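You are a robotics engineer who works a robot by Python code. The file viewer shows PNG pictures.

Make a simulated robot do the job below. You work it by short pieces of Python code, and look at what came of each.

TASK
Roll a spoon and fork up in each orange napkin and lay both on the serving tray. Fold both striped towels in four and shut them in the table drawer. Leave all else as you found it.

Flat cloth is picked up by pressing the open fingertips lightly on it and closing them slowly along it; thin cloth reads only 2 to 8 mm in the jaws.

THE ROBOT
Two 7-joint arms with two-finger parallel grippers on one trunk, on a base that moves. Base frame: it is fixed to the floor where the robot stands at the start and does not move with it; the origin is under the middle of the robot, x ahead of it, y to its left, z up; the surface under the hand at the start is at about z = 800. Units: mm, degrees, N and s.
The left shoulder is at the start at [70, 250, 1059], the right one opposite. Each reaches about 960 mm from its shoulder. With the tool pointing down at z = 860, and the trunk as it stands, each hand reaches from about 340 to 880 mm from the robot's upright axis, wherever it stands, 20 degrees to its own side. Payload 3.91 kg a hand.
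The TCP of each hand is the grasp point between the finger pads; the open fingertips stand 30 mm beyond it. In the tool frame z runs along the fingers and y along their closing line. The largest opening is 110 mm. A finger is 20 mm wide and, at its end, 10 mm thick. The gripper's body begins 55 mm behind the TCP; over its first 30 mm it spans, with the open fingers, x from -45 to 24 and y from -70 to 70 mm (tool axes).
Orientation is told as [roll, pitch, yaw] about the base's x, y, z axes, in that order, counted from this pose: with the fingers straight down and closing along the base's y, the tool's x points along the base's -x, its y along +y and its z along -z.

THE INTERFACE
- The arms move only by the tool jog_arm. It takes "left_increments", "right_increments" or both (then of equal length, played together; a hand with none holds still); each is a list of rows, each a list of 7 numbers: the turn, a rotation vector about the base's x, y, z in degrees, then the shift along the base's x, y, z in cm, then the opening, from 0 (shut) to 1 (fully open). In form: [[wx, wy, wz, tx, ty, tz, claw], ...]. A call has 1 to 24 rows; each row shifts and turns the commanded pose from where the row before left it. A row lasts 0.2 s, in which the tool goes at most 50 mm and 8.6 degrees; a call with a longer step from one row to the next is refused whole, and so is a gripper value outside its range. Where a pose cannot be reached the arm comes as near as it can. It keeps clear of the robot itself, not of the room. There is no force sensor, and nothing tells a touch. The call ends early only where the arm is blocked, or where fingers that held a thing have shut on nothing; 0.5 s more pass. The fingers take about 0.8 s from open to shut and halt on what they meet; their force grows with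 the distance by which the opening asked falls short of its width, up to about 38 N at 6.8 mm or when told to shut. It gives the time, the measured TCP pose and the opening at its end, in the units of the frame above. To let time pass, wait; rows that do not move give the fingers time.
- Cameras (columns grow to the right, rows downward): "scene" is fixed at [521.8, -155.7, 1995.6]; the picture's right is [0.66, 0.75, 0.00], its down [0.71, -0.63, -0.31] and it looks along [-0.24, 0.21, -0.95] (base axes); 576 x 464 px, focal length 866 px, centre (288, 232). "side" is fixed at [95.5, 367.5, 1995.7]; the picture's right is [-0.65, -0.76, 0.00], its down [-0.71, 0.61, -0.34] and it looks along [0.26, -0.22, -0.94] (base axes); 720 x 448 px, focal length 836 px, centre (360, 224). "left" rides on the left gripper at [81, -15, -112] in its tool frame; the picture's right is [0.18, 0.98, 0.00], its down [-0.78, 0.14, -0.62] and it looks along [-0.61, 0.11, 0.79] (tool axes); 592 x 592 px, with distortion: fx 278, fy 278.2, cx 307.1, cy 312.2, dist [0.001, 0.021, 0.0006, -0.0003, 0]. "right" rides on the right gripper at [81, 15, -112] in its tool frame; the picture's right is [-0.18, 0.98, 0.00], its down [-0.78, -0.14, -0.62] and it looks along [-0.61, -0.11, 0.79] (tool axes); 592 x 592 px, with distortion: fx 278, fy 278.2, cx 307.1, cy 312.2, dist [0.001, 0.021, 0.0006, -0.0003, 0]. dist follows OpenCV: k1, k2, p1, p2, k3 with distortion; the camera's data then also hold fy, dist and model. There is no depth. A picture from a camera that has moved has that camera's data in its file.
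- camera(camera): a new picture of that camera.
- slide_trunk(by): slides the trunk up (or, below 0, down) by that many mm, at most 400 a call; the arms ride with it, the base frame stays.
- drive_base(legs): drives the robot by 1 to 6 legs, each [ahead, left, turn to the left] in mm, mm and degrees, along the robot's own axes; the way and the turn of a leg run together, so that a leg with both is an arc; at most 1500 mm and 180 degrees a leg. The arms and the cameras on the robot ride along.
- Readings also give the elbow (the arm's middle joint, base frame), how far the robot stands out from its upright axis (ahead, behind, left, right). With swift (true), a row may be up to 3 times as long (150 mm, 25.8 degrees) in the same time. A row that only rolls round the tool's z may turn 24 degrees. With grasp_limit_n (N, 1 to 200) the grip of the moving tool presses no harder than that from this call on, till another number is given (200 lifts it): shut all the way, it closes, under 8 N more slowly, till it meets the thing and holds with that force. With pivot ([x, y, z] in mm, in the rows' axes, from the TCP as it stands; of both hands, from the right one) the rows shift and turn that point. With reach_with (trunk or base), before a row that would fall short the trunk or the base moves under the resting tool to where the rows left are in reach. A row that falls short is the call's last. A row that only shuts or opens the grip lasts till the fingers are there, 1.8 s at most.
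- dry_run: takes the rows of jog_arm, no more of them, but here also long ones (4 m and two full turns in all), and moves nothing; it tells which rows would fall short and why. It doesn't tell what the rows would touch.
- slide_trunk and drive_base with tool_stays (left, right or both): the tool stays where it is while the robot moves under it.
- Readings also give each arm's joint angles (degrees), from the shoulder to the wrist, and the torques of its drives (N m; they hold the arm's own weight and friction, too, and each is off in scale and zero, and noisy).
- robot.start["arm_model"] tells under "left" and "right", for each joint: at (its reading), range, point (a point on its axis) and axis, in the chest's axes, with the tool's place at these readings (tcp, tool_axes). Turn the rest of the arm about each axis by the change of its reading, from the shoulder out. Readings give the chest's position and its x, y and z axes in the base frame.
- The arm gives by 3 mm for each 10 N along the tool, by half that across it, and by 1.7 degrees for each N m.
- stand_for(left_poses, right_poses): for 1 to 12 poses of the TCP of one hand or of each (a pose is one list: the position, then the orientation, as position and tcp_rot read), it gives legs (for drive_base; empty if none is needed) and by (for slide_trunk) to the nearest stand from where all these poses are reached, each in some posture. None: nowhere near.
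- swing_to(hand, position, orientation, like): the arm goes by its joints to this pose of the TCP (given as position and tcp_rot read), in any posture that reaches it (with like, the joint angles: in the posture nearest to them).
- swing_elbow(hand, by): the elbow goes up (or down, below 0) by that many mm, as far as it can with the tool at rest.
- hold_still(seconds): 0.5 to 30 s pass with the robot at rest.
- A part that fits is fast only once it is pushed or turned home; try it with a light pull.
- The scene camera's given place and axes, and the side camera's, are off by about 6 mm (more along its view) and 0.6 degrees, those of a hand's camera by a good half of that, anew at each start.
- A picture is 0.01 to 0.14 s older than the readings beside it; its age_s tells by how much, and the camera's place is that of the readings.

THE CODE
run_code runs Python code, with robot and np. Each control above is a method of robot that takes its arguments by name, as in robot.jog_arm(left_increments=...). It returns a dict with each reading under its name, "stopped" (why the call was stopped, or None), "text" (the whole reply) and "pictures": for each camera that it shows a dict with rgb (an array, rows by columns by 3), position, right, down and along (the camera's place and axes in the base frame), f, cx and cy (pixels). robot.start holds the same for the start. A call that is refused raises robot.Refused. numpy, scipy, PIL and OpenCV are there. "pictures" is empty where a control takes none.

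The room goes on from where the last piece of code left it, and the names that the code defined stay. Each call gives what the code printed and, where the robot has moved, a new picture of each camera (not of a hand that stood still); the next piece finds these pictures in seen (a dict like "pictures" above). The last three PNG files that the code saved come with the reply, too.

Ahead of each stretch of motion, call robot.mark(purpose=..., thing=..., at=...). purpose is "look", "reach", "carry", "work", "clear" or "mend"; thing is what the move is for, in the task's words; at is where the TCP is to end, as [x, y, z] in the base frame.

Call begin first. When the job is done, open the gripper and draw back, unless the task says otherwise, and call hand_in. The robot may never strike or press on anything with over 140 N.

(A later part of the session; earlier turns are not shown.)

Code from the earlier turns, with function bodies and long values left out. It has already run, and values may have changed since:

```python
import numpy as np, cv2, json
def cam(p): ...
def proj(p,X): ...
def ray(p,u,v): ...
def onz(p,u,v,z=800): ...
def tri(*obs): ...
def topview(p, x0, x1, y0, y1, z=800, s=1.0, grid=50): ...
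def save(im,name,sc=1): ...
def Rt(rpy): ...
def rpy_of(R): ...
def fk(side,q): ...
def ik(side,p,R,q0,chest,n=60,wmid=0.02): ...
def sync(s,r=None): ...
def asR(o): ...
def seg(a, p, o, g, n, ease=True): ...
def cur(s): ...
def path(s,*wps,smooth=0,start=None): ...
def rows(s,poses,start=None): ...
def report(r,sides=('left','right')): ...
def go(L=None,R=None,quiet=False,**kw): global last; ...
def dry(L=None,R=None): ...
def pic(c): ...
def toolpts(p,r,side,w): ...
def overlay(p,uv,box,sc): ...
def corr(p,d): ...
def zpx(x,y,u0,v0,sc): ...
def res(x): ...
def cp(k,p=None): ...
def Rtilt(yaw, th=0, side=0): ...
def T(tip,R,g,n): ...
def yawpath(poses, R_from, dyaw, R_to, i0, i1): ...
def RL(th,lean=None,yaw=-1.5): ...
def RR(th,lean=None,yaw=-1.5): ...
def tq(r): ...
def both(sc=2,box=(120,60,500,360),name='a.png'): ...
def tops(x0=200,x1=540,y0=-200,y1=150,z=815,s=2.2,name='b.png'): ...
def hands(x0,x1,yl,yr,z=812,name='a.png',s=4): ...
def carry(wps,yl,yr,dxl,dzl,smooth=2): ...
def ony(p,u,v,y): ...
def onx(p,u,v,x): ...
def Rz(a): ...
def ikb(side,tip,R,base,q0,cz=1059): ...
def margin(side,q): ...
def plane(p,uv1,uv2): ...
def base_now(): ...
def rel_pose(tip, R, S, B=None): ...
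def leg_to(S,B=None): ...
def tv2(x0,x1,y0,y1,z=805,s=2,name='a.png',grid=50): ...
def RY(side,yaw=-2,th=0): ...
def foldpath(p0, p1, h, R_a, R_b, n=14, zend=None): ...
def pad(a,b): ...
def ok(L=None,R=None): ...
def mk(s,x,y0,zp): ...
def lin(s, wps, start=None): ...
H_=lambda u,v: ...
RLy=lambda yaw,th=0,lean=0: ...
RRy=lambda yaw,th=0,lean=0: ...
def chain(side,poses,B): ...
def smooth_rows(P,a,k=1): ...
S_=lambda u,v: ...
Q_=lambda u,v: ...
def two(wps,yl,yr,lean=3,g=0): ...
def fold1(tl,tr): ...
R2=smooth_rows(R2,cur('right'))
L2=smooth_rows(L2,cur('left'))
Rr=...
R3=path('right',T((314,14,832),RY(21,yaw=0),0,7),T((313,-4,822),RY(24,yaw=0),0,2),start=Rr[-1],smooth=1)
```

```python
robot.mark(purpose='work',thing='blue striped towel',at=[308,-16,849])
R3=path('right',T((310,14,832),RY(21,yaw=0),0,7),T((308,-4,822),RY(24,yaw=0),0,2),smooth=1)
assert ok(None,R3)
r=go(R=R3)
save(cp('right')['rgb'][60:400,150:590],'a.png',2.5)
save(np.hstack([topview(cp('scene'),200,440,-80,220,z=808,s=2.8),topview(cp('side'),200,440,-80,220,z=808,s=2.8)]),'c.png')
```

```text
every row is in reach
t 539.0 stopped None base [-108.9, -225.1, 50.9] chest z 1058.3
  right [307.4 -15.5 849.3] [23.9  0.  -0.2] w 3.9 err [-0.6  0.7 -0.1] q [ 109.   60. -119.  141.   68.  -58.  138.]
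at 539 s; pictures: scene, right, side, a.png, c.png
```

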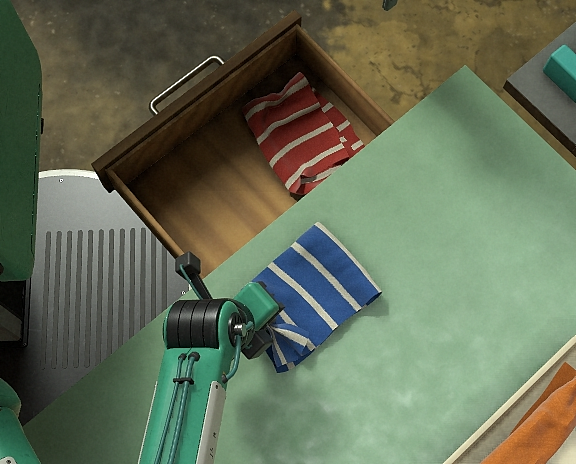

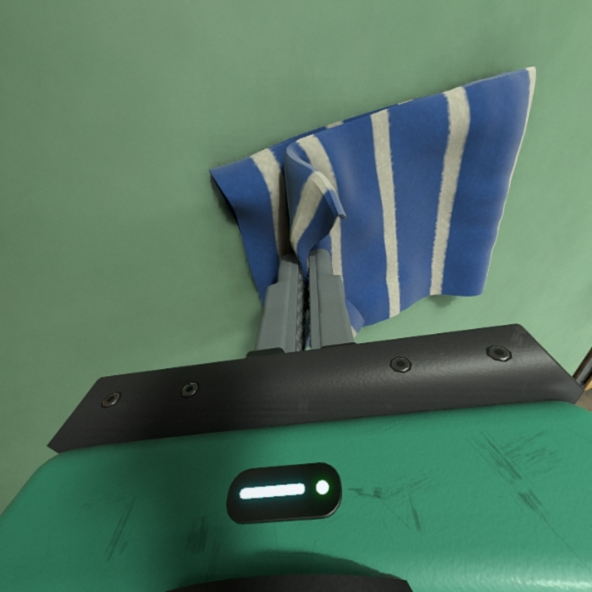

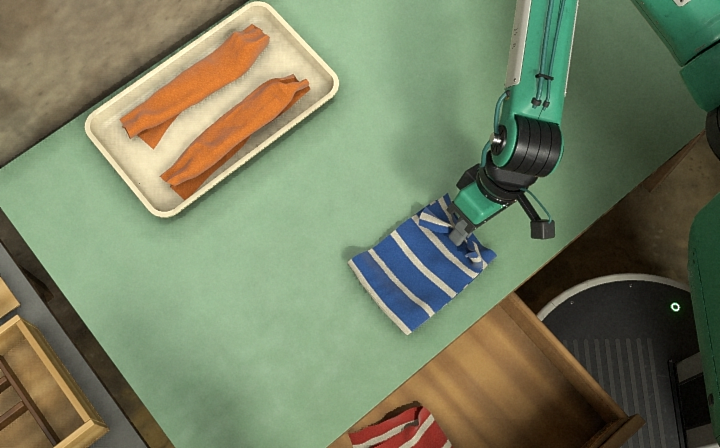

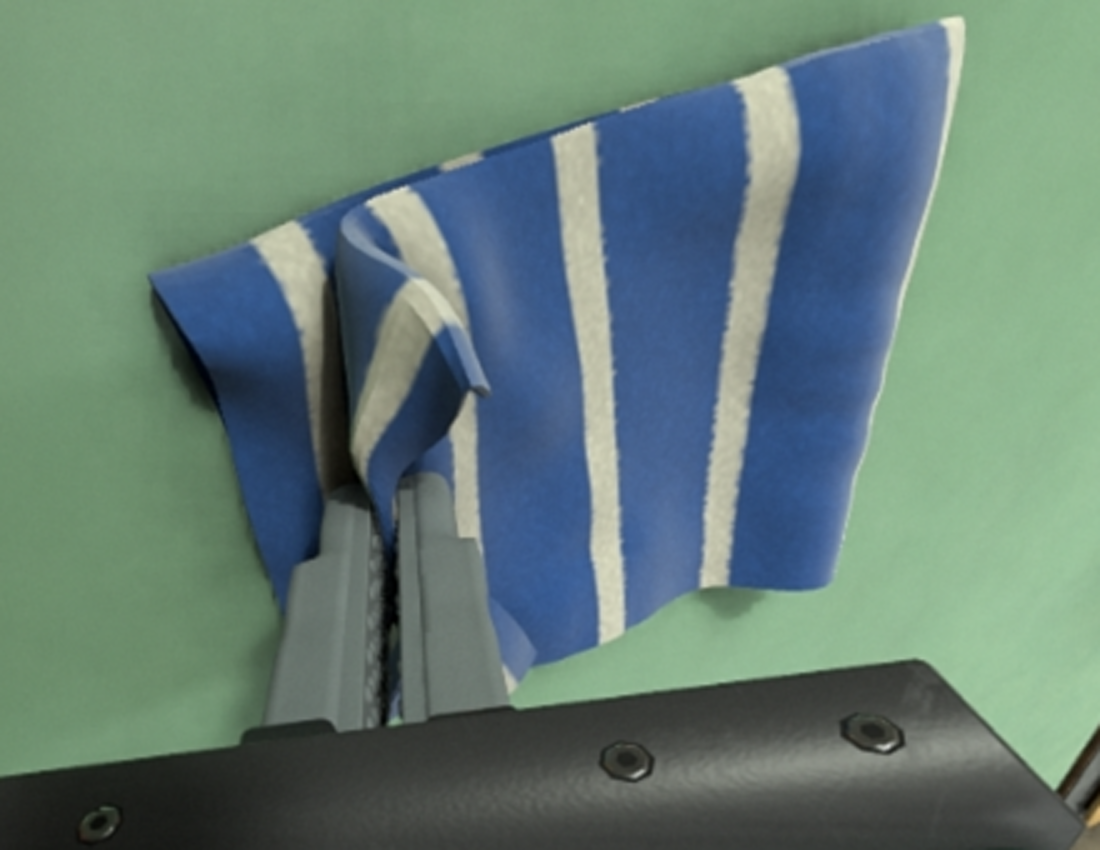

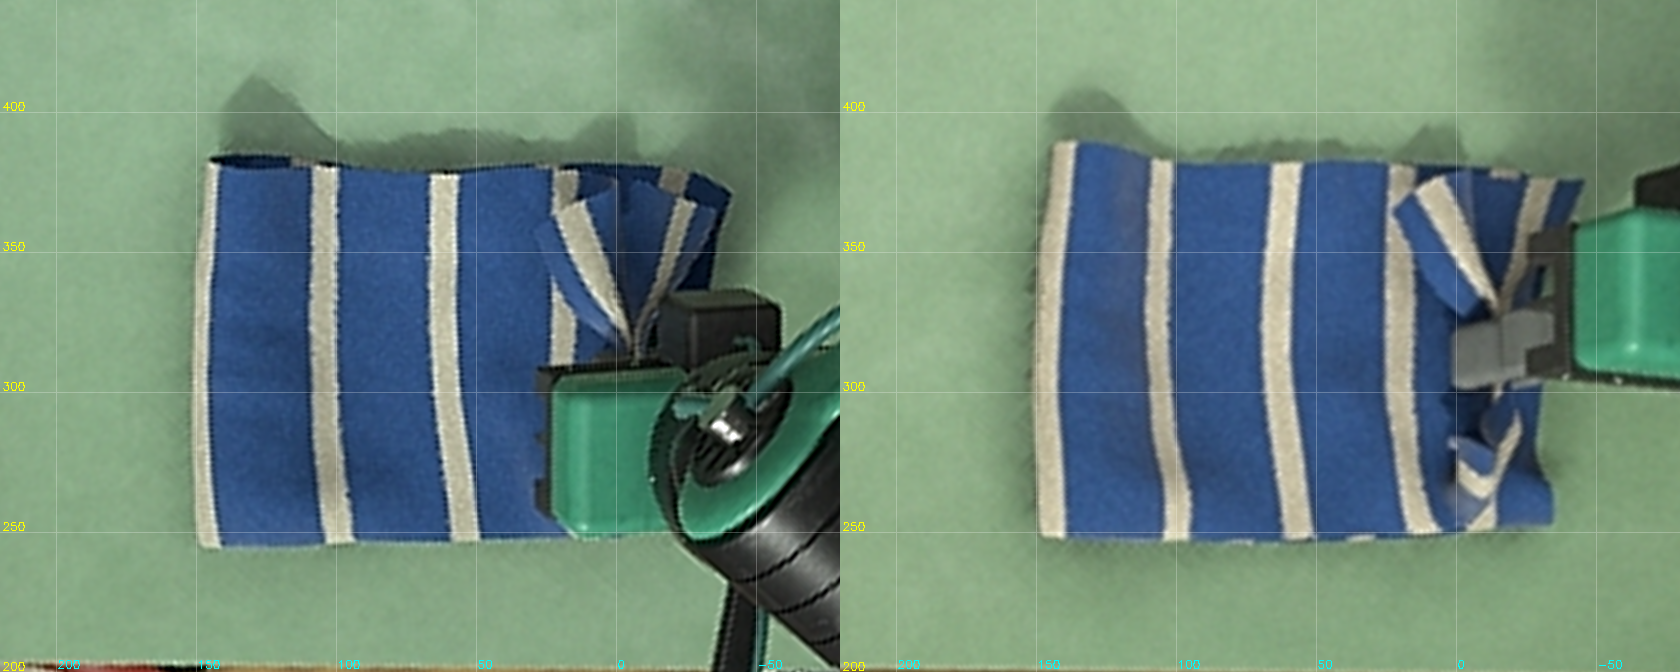

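```python
robot.mark(purpose='clear',thing='blue striped towel',at=[300,-45,905])
Rr=lin('right',[T((308,-7,822),RY(23,yaw=0),20,2),T((309,-22,820),RY(19,yaw=0),20,2),T((310,-48,820),RY(12,yaw=0),20,2),T((310,-58,845),RY(7,yaw=0),22,1),T((306,-52,880),RY(3,yaw=4),26,1)])
assert ok(None,Rr)
r=go(R=Rr)
save(cp('right')['rgb'][60:400,150:590],'a.png',2.5)
save(np.hstack([topview(cp('scene'),200,440,-80,220,z=808,s=2.8),topview(cp('side'),200,440,-80,220,z=808,s=2.8)]),'c.png')
```

```text
every row is in reach
t 541.2 stopped None base [-108.9, -225.1, 50.9] chest z 1058.3
  right [306.1 -53.1 910.9] [3.  0.1 3.7] w 25.8 err [-0.   0.5  0.9] q [ 120.   55. -115.  137.  100.  -76.  125.]
at 541 s; pictures: scene, right, side, a.png, c.png
```

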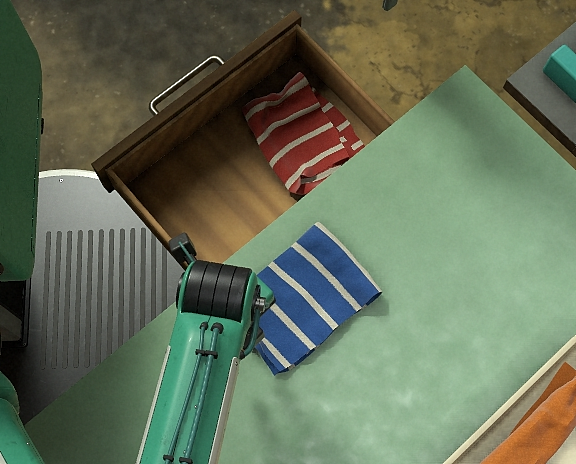

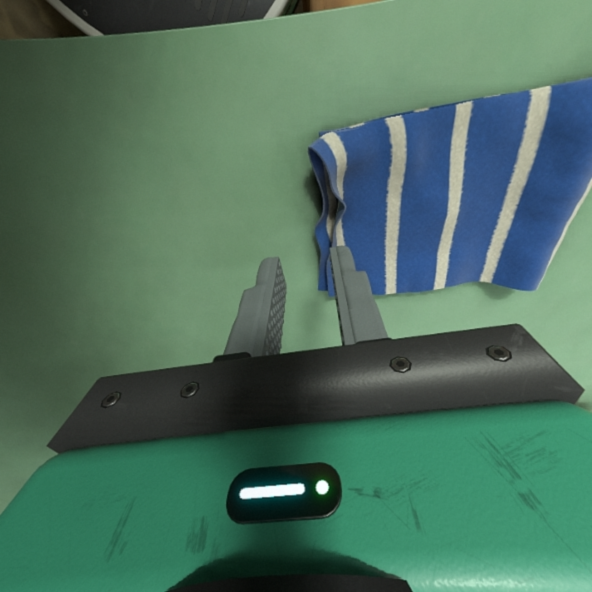

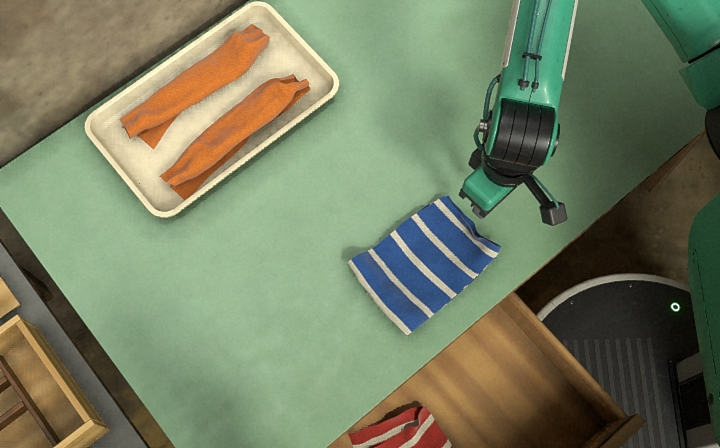

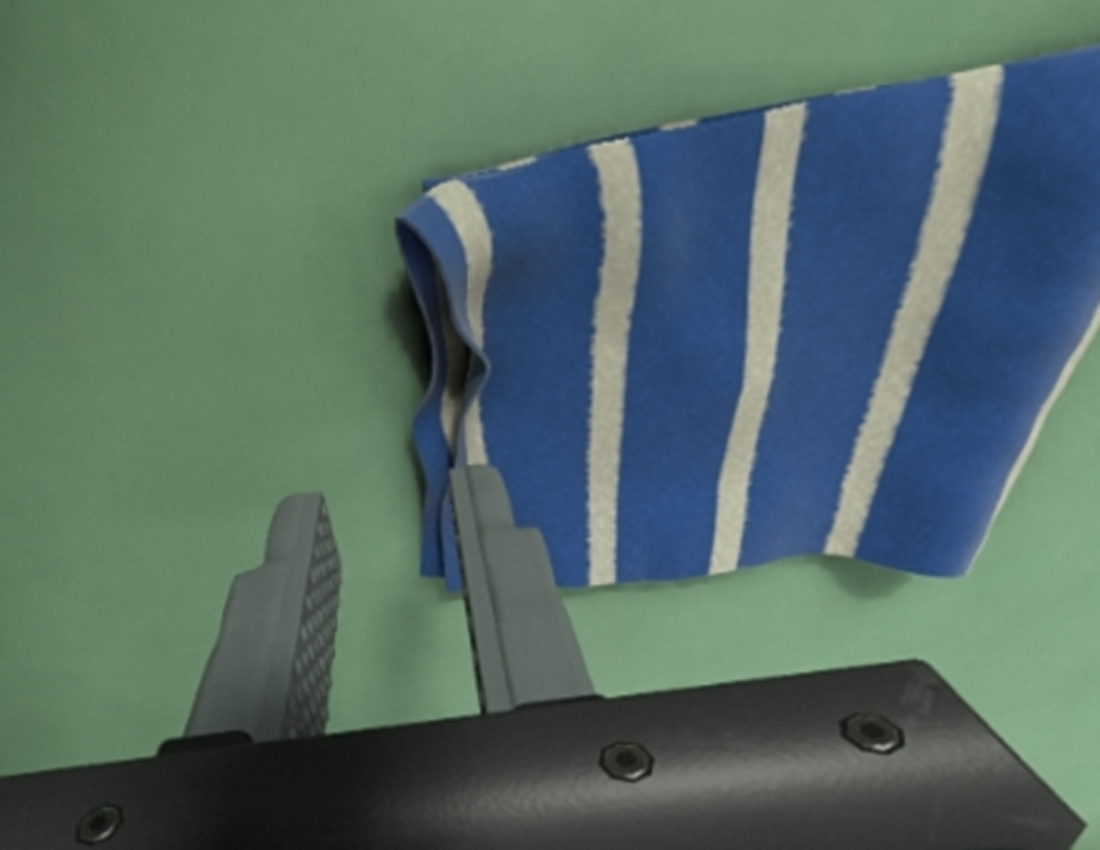

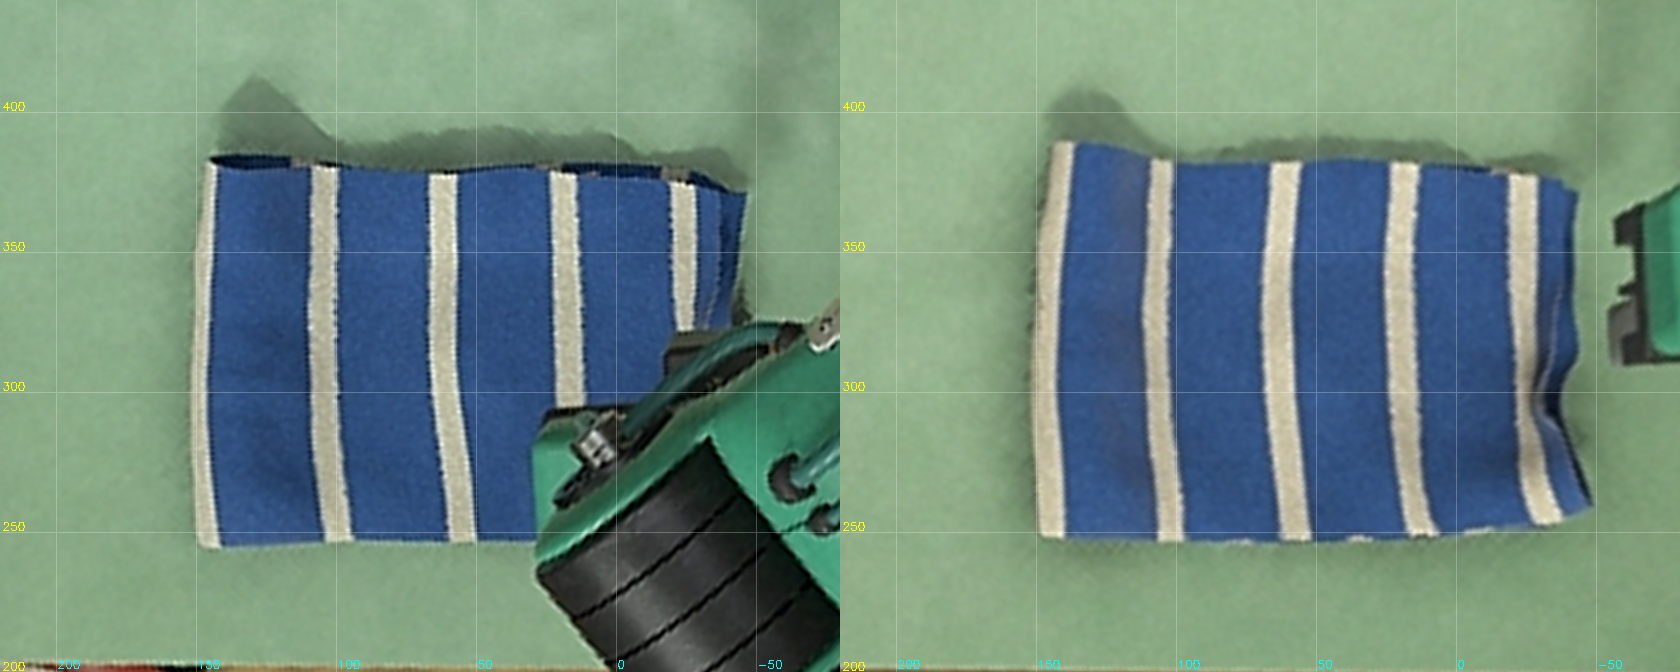

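```python
robot.mark(purpose='reach',thing='blue striped towel',at=[260,-14,862])
RLc=lambda th:RL(th,lean=6,yaw=0);RRc=lambda th:RR(th,lean=6,yaw=0)
Rr=lin('right',[T((300,-48,890),RY(2,yaw=10),28,1),T((268,-16,872),Rz(-8)@RRc(5),44,9),T((263,-12,845),RRc(6),44,1),T((263,-12,832),RRc(6),44,1)])
L=lin('left',[T((100,385,958),RLy(0,0,0),40,1),T((255,135,885),RLc(5),44,9),T((265,122,850),RLc(6),44,1),T((265,122,832),RLc(6),44,1)])
Rr=smooth_rows(Rr,cur('right'));L=smooth_rows(L,cur('left'))
print(dry(L=L,R=Rr)['text'][:400])
def carry(startL,startR):
    wp=[(283,0,815,13,1),(268,18,822,15,1),(235,34,828,16,2),(195,34,826,16,1),(150,34,795,14,2),(112,34,752,10,2),(80,34,718,6,2),(50,34,704,3,2),(38,34,702,2,1)]
    L=lin('left',[T((x+2,122+dy,z),RLc(th),0,n) for x,dy,z,th,n in wp],start=startL);Rr=lin('right',[T((x,-12+dy,z),RRc(th),0,n) for x,dy,z,th,n in wp],start=startR)
    return L,Rr
Lc,Rc_=carry(T((283,122,801),RLc(13),0,1)[:3],T((281,-12,801),RRc(13),0,1)[:3])
print(dry(L=L[-1:]+Lc,R=Rr[-1:]+Rc_)['text'][:600])
```

```text
every row is in reach
every row is in reach
every row is in reach
every row is in reach
at 541 s; pictures: scene, side
```

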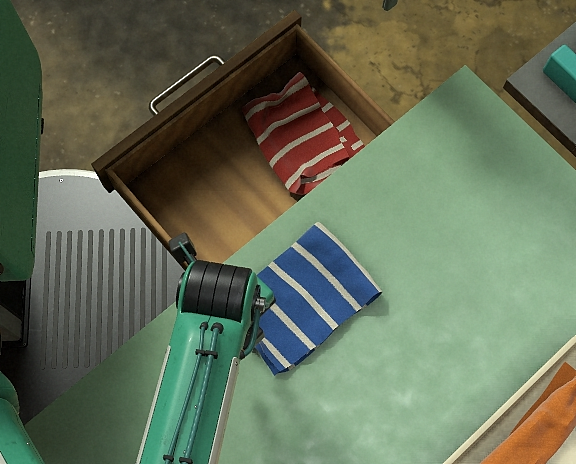

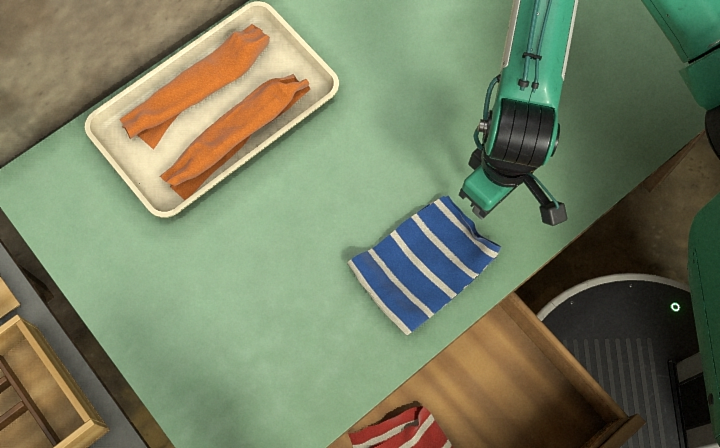

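```python
r=go(L=L,R=Rr)
save(np.hstack([topview(cp('left'),200,400,20,190,z=808,s=4.5,grid=10),topview(cp('right'),200,400,-70,100,z=808,s=4.5,grid=10)]),'a.png')
```

```text
t 544.6 stopped None base [-108.9, -225.1, 50.9] chest z 1058.3
  left [261.  125.8 862.3] [  5.9  -6.  -90.5] w 42.0 err [-0.9  0.7  0.6] q [ 95.  14. -96. 101.  95. -76. -55.]
  right [260.2 -14.3 861.7] [-5.8 -5.9 90.4] w 43.8 err [0.3 0.8 0. ] q [ 112.   42. -114.  138.   85.  -73.   56.]
at 545 s; pictures: scene, right, left, side, a.png
```

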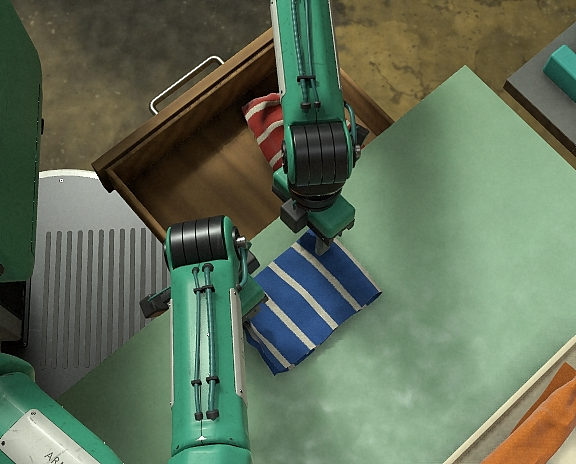

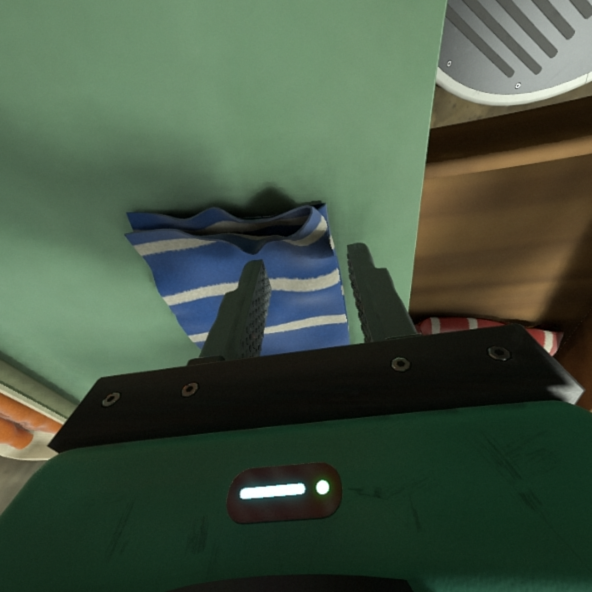

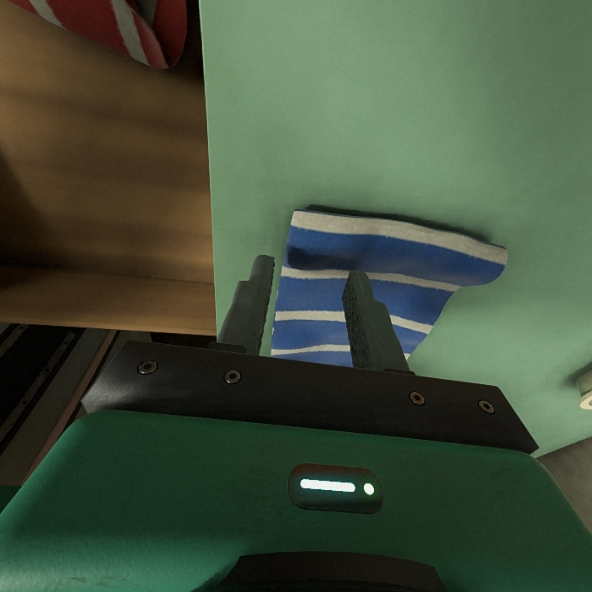

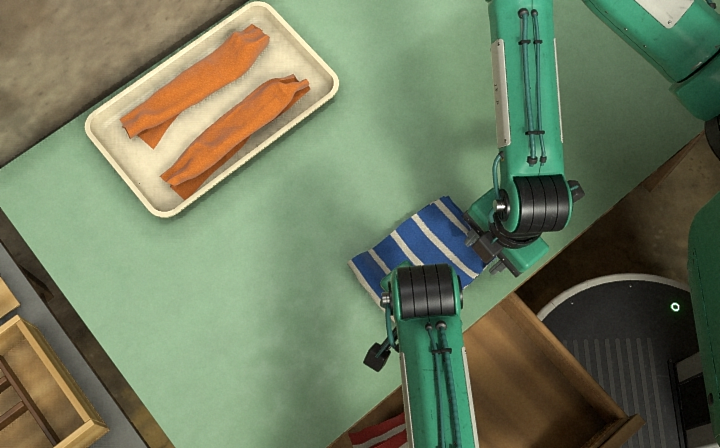

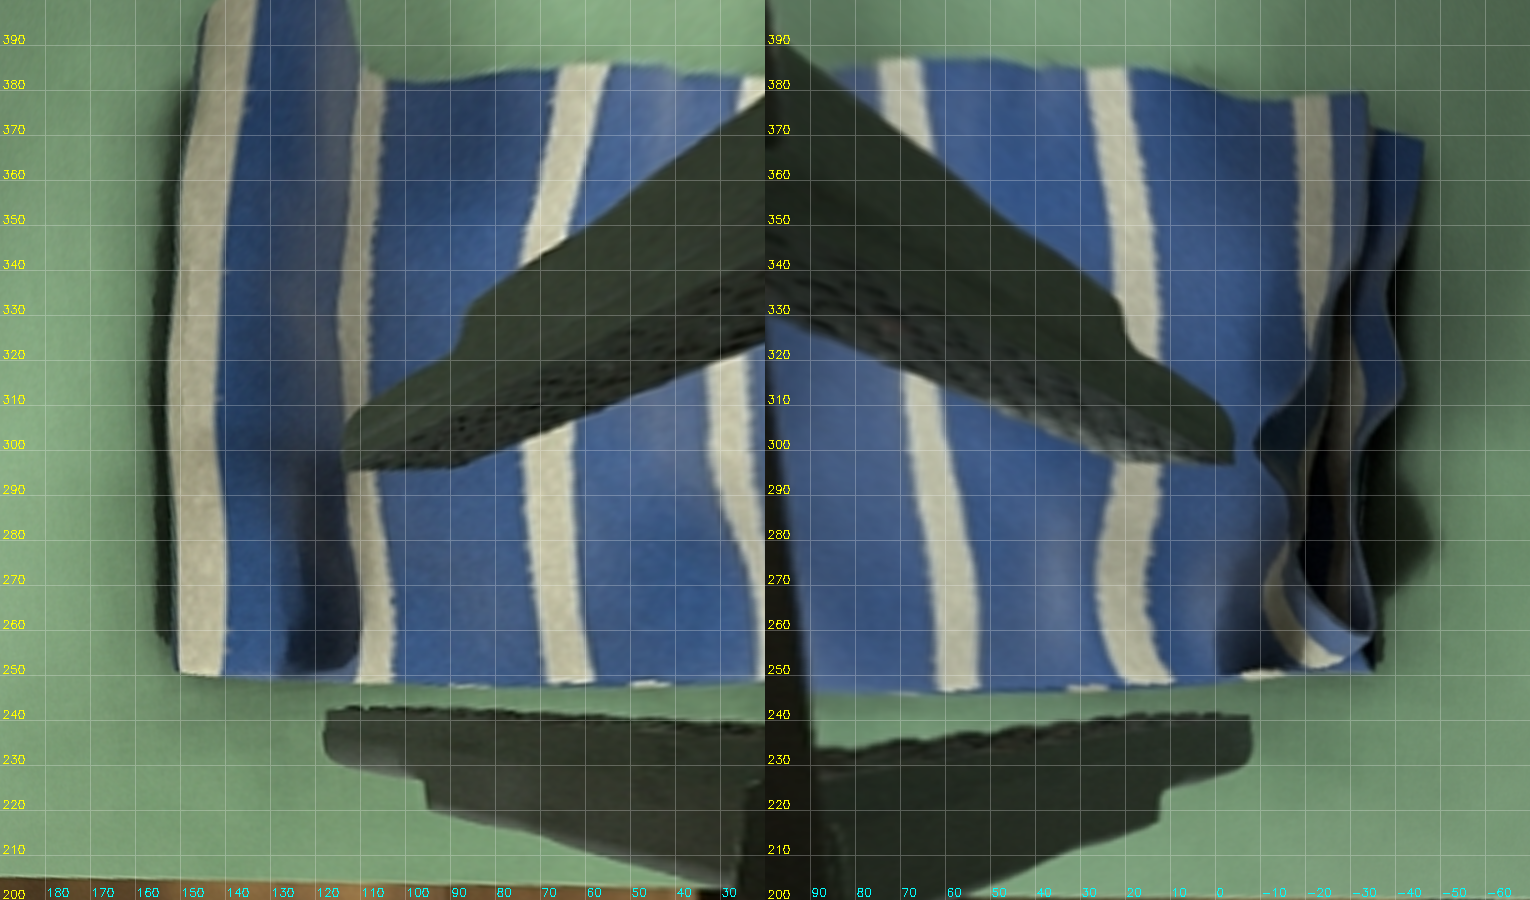

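```python
robot.mark(purpose='reach',thing='blue striped towel',at=[277,-7,830])
L=path('left',T((265.5,126,815),RLc(6),44,1),T((265.5,126,802),RLc(6),44,2),T((283,126,801.2),RLc(13),0,10),T((283,126,801.2),RLc(13),0,1))
Rr=path('right',T((264.5,-4,815),RRc(6),44,1),T((264.5,-4,802),RRc(6),44,2),T((282,-4,801.2),RRc(13),0,10),T((282,-4,801.2),RRc(13),0,1))
assert ok(L,Rr)
r=go(L=L,R=Rr)
save(np.hstack([cp('left')['rgb'][150:380,220:540],cp('right')['rgb'][150:380,80:400]]),'a.png',2.5)
```

```text
every row is in reach
t 547.6 stopped None base [-108.9, -225.1, 50.9] chest z 1058.5
  left [274.  129.1 834. ] [ 13.2  -5.8 -91.6] w 3.6 err [-2.3 -0.   3.7] q [ 92.  16. -98. 102.  87. -68. -54.]
  right [274.   -5.5 834.9] [-12.7  -5.9  91.2] w 6.9 err [-1.3  1.6  4.6] q [ 110.   38. -118.  137.   77.  -75.   60.]
at 548 s; pictures: scene, right, left, side, a.png
```

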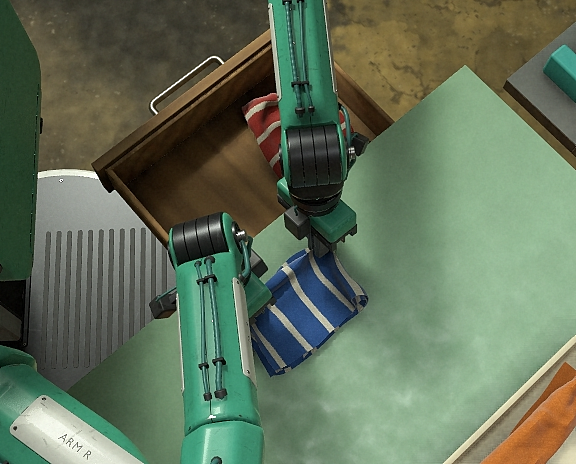

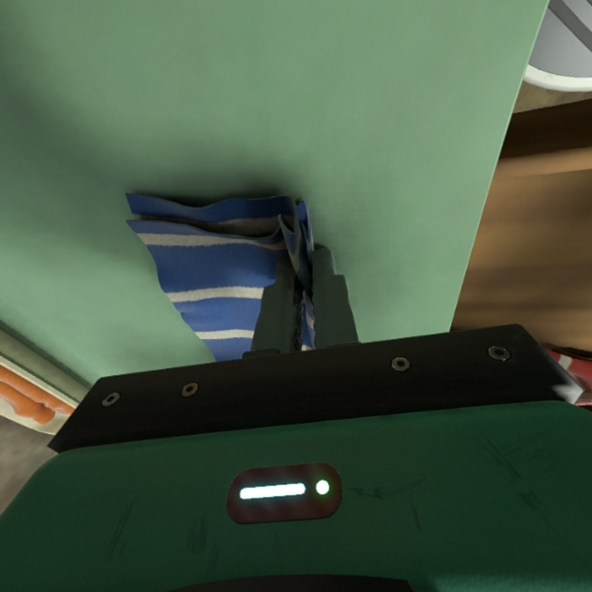

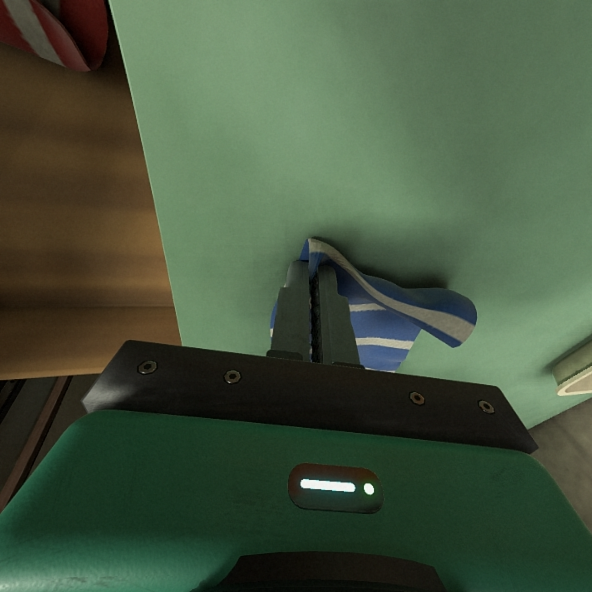

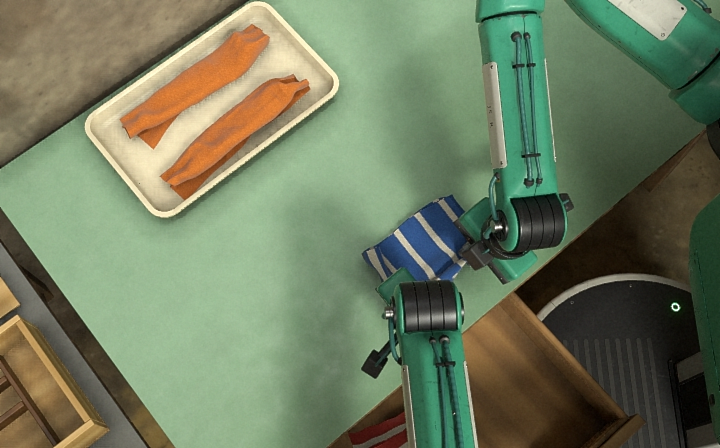

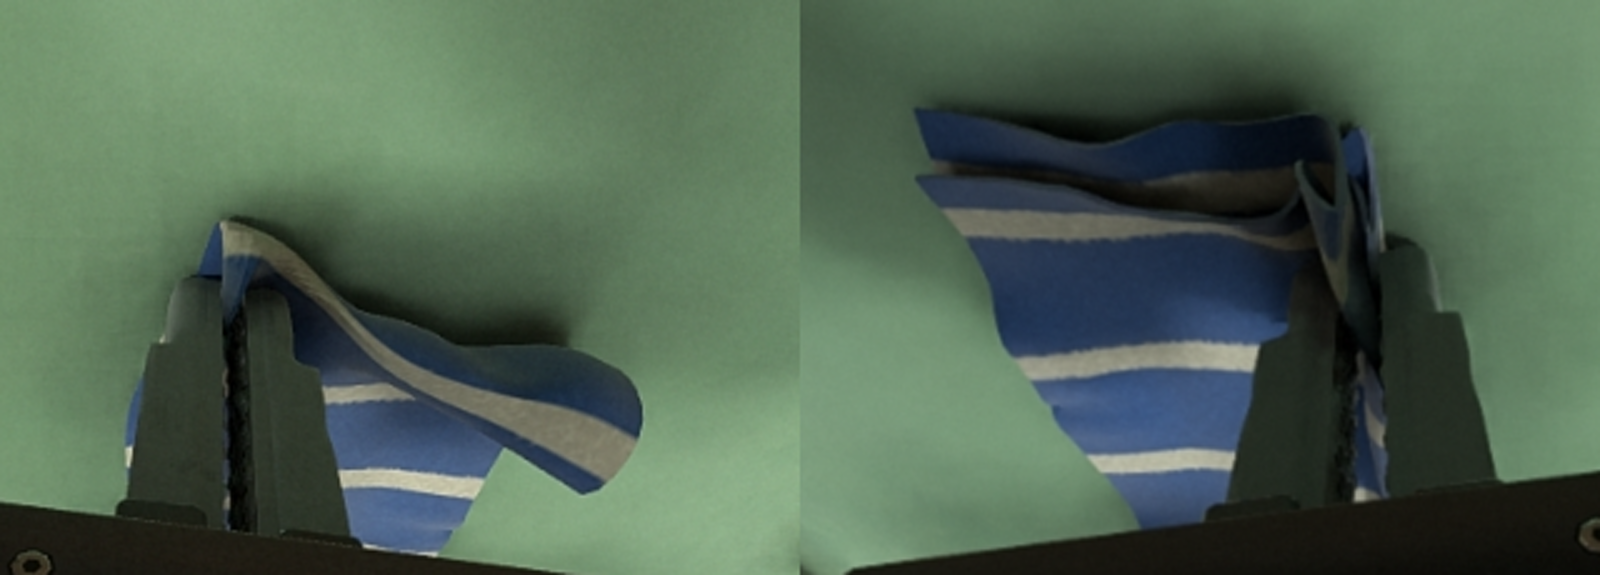

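```python
robot.mark(purpose='carry',thing='blue striped towel',at=[36,25,732])
def carry(wp):
    L=lin('left',[T((x+1,127+dy,z),RLc(th),0,n) for x,dy,z,th,n in wp]);Rr=lin('right',[T((x,-4+dy,z),RRc(th),0,n) for x,dy,z,th,n in wp])
    return smooth_rows(L,cur('left')),smooth_rows(Rr,cur('right'))
L,Rr=carry([(282,1,814,14,1),(270,17,824,17,1),(238,31,830,20,2),(200,32,830,22,2)])
assert ok(L,Rr)
r=go(L=L,R=Rr)
save(np.hstack([cp('left')['rgb'][150:380,220:540],cp('right')['rgb'][150:380,80:400]]),'a.png',2.5)
save(np.hstack([topview(cp('scene'),140,380,-60,240,z=808,s=2.8),topview(cp('side'),140,380,-60,240,z=808,s=2.8)]),'c.png')
```

```text
every row is in reach
t 549.3 stopped None base [-108.9, -225.1, 50.9] chest z 1060.0
  left [186.7 163.  858. ] [ 22.3  -5.8 -92.2] w 2.4 err [-3.1  0.9  0.3] q [ 93.  33. -97. 120.  80. -62. -52.]
  right [187.6  26.3 858.1] [-22.2  -5.6  92. ] w 3.6 err [-1.2  1.4  0.4] q [ 111.   16. -112.  135.   82.  -85.   77.]
at 549 s; pictures: scene, right, left, side, a.png, c.png
```

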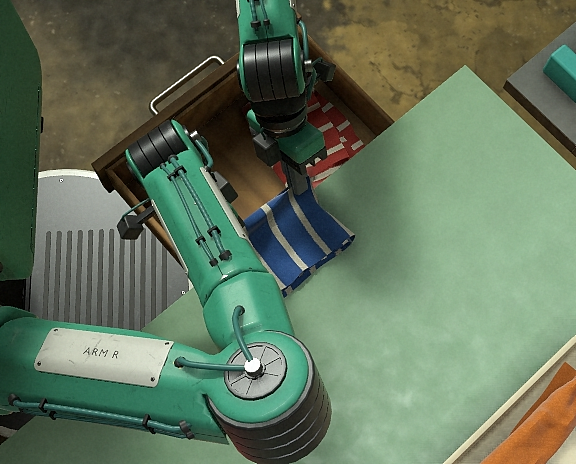

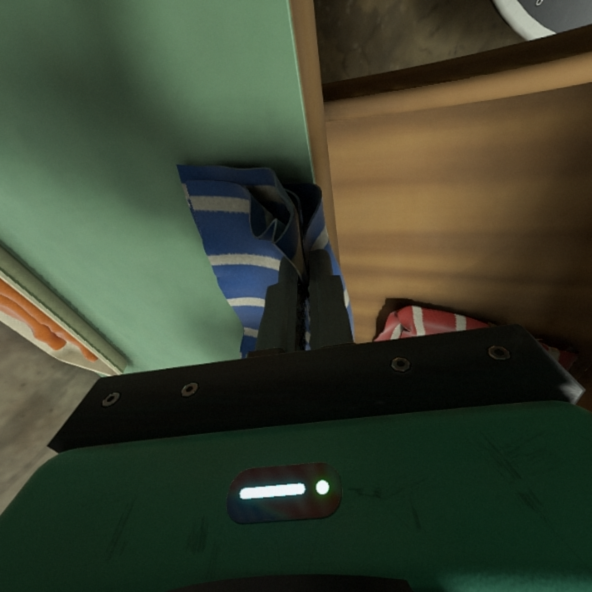

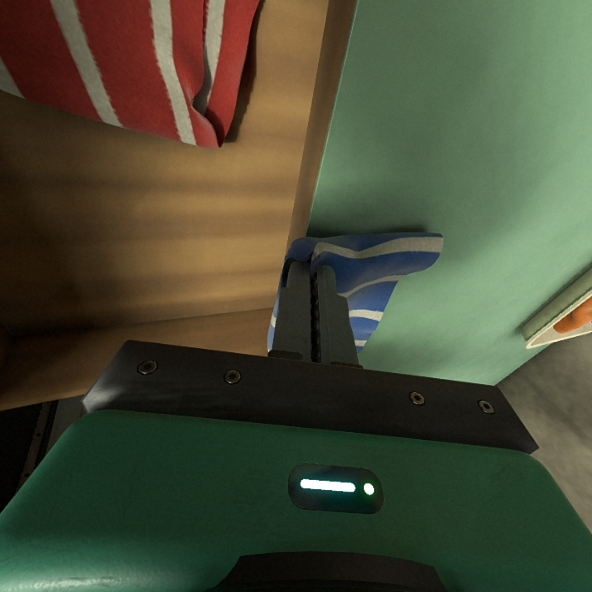

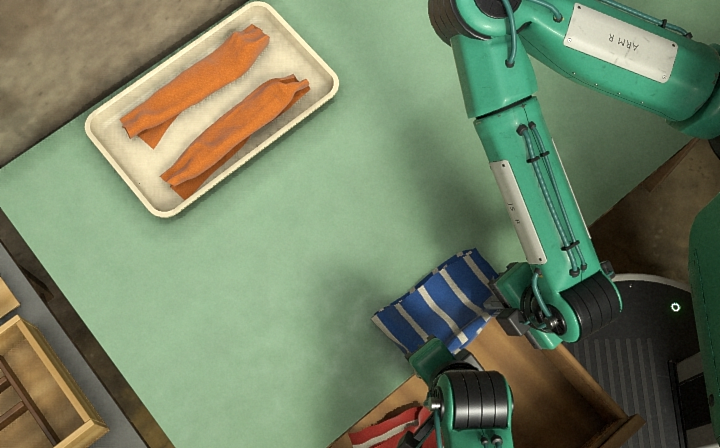

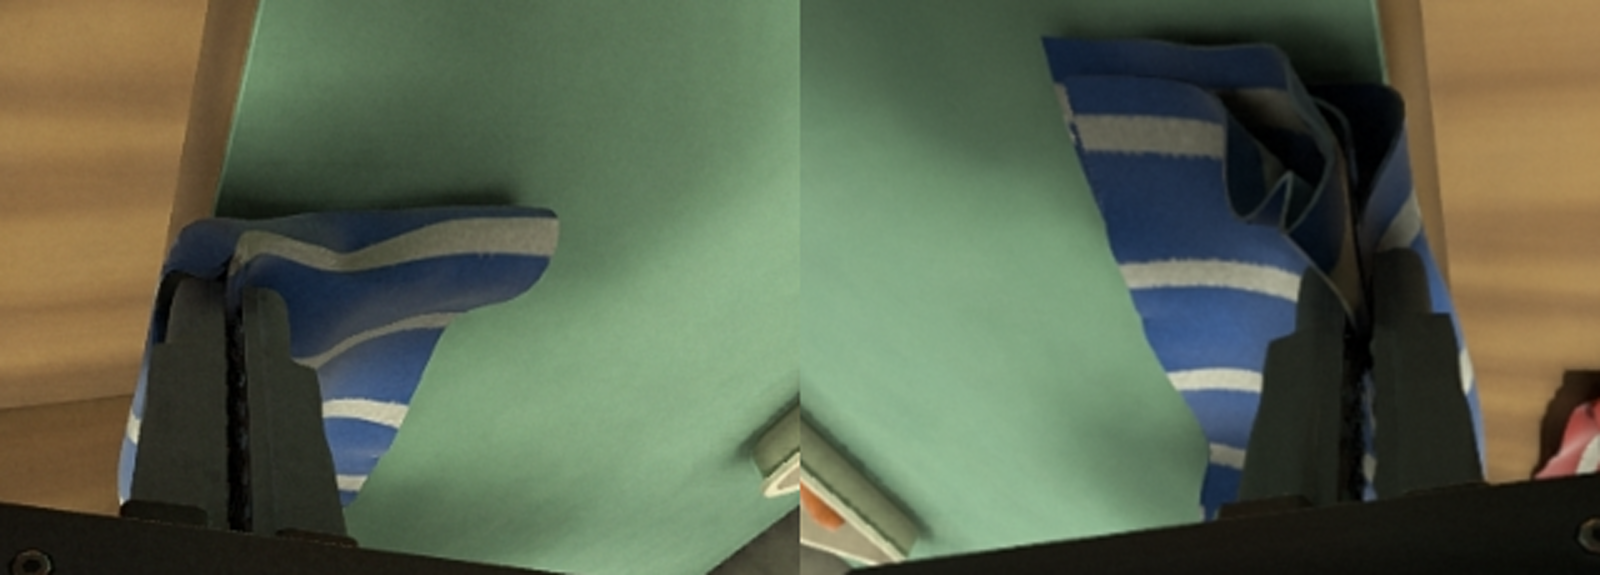

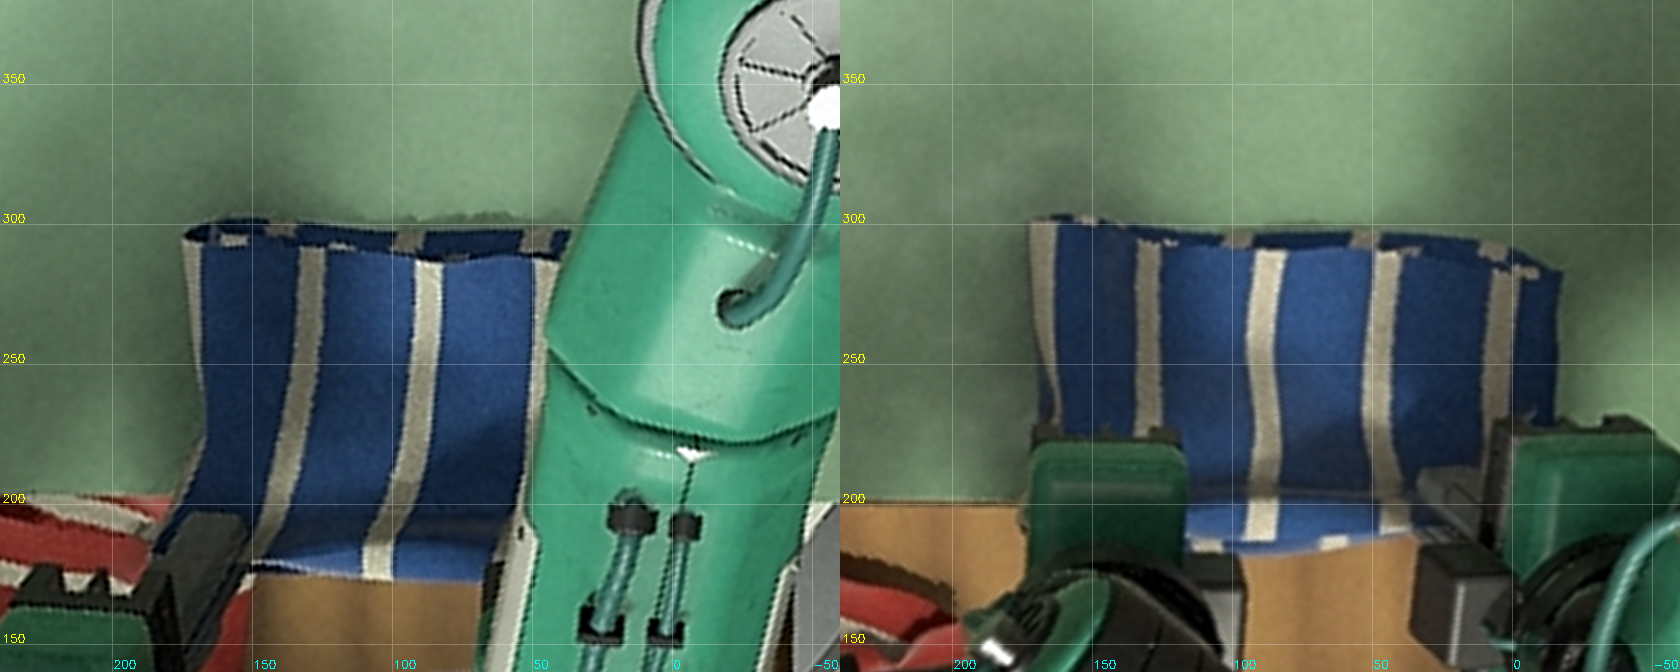

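```python
L,Rr=carry([(152,35,798,20,2),(116,37,752,16,2),(88,37,718,13,2),(68,37,704,12,1),(60,37,701,11,1)])
assert ok(L,Rr)
r=go(L=L,R=Rr)
save(np.hstack([cp('left')['rgb'][150:380,200:520],cp('right')['rgb'][150:380,100:420]]),'a.png',2.5)
save(np.hstack([topview(cp('scene'),-60,240,-60,240,z=692,s=2.8),topview(cp('side'),-60,240,-60,240,z=692,s=2.8)]),'c.png')
```

```text
every row is in reach
t 552.0 stopped None base [-108.9, -225.1, 50.9] chest z 1059.0
  left [ 54.1 167.3 730.5] [ 11.1  -6.1 -91.4] w 2.4 err [-1.2  0.2  0.2] q [  84.   44. -109.  129.   69.  -62.  -53.]
  right [ 52.9  31.4 731.2] [-11.2  -5.8  91.1] w 3.9 err [-1.4  1.5  0.9] q [  93.   -3. -117.  126.   70.  -78.   94.]
at 552 s; pictures: scene, right, left, side, a.png, c.png
```

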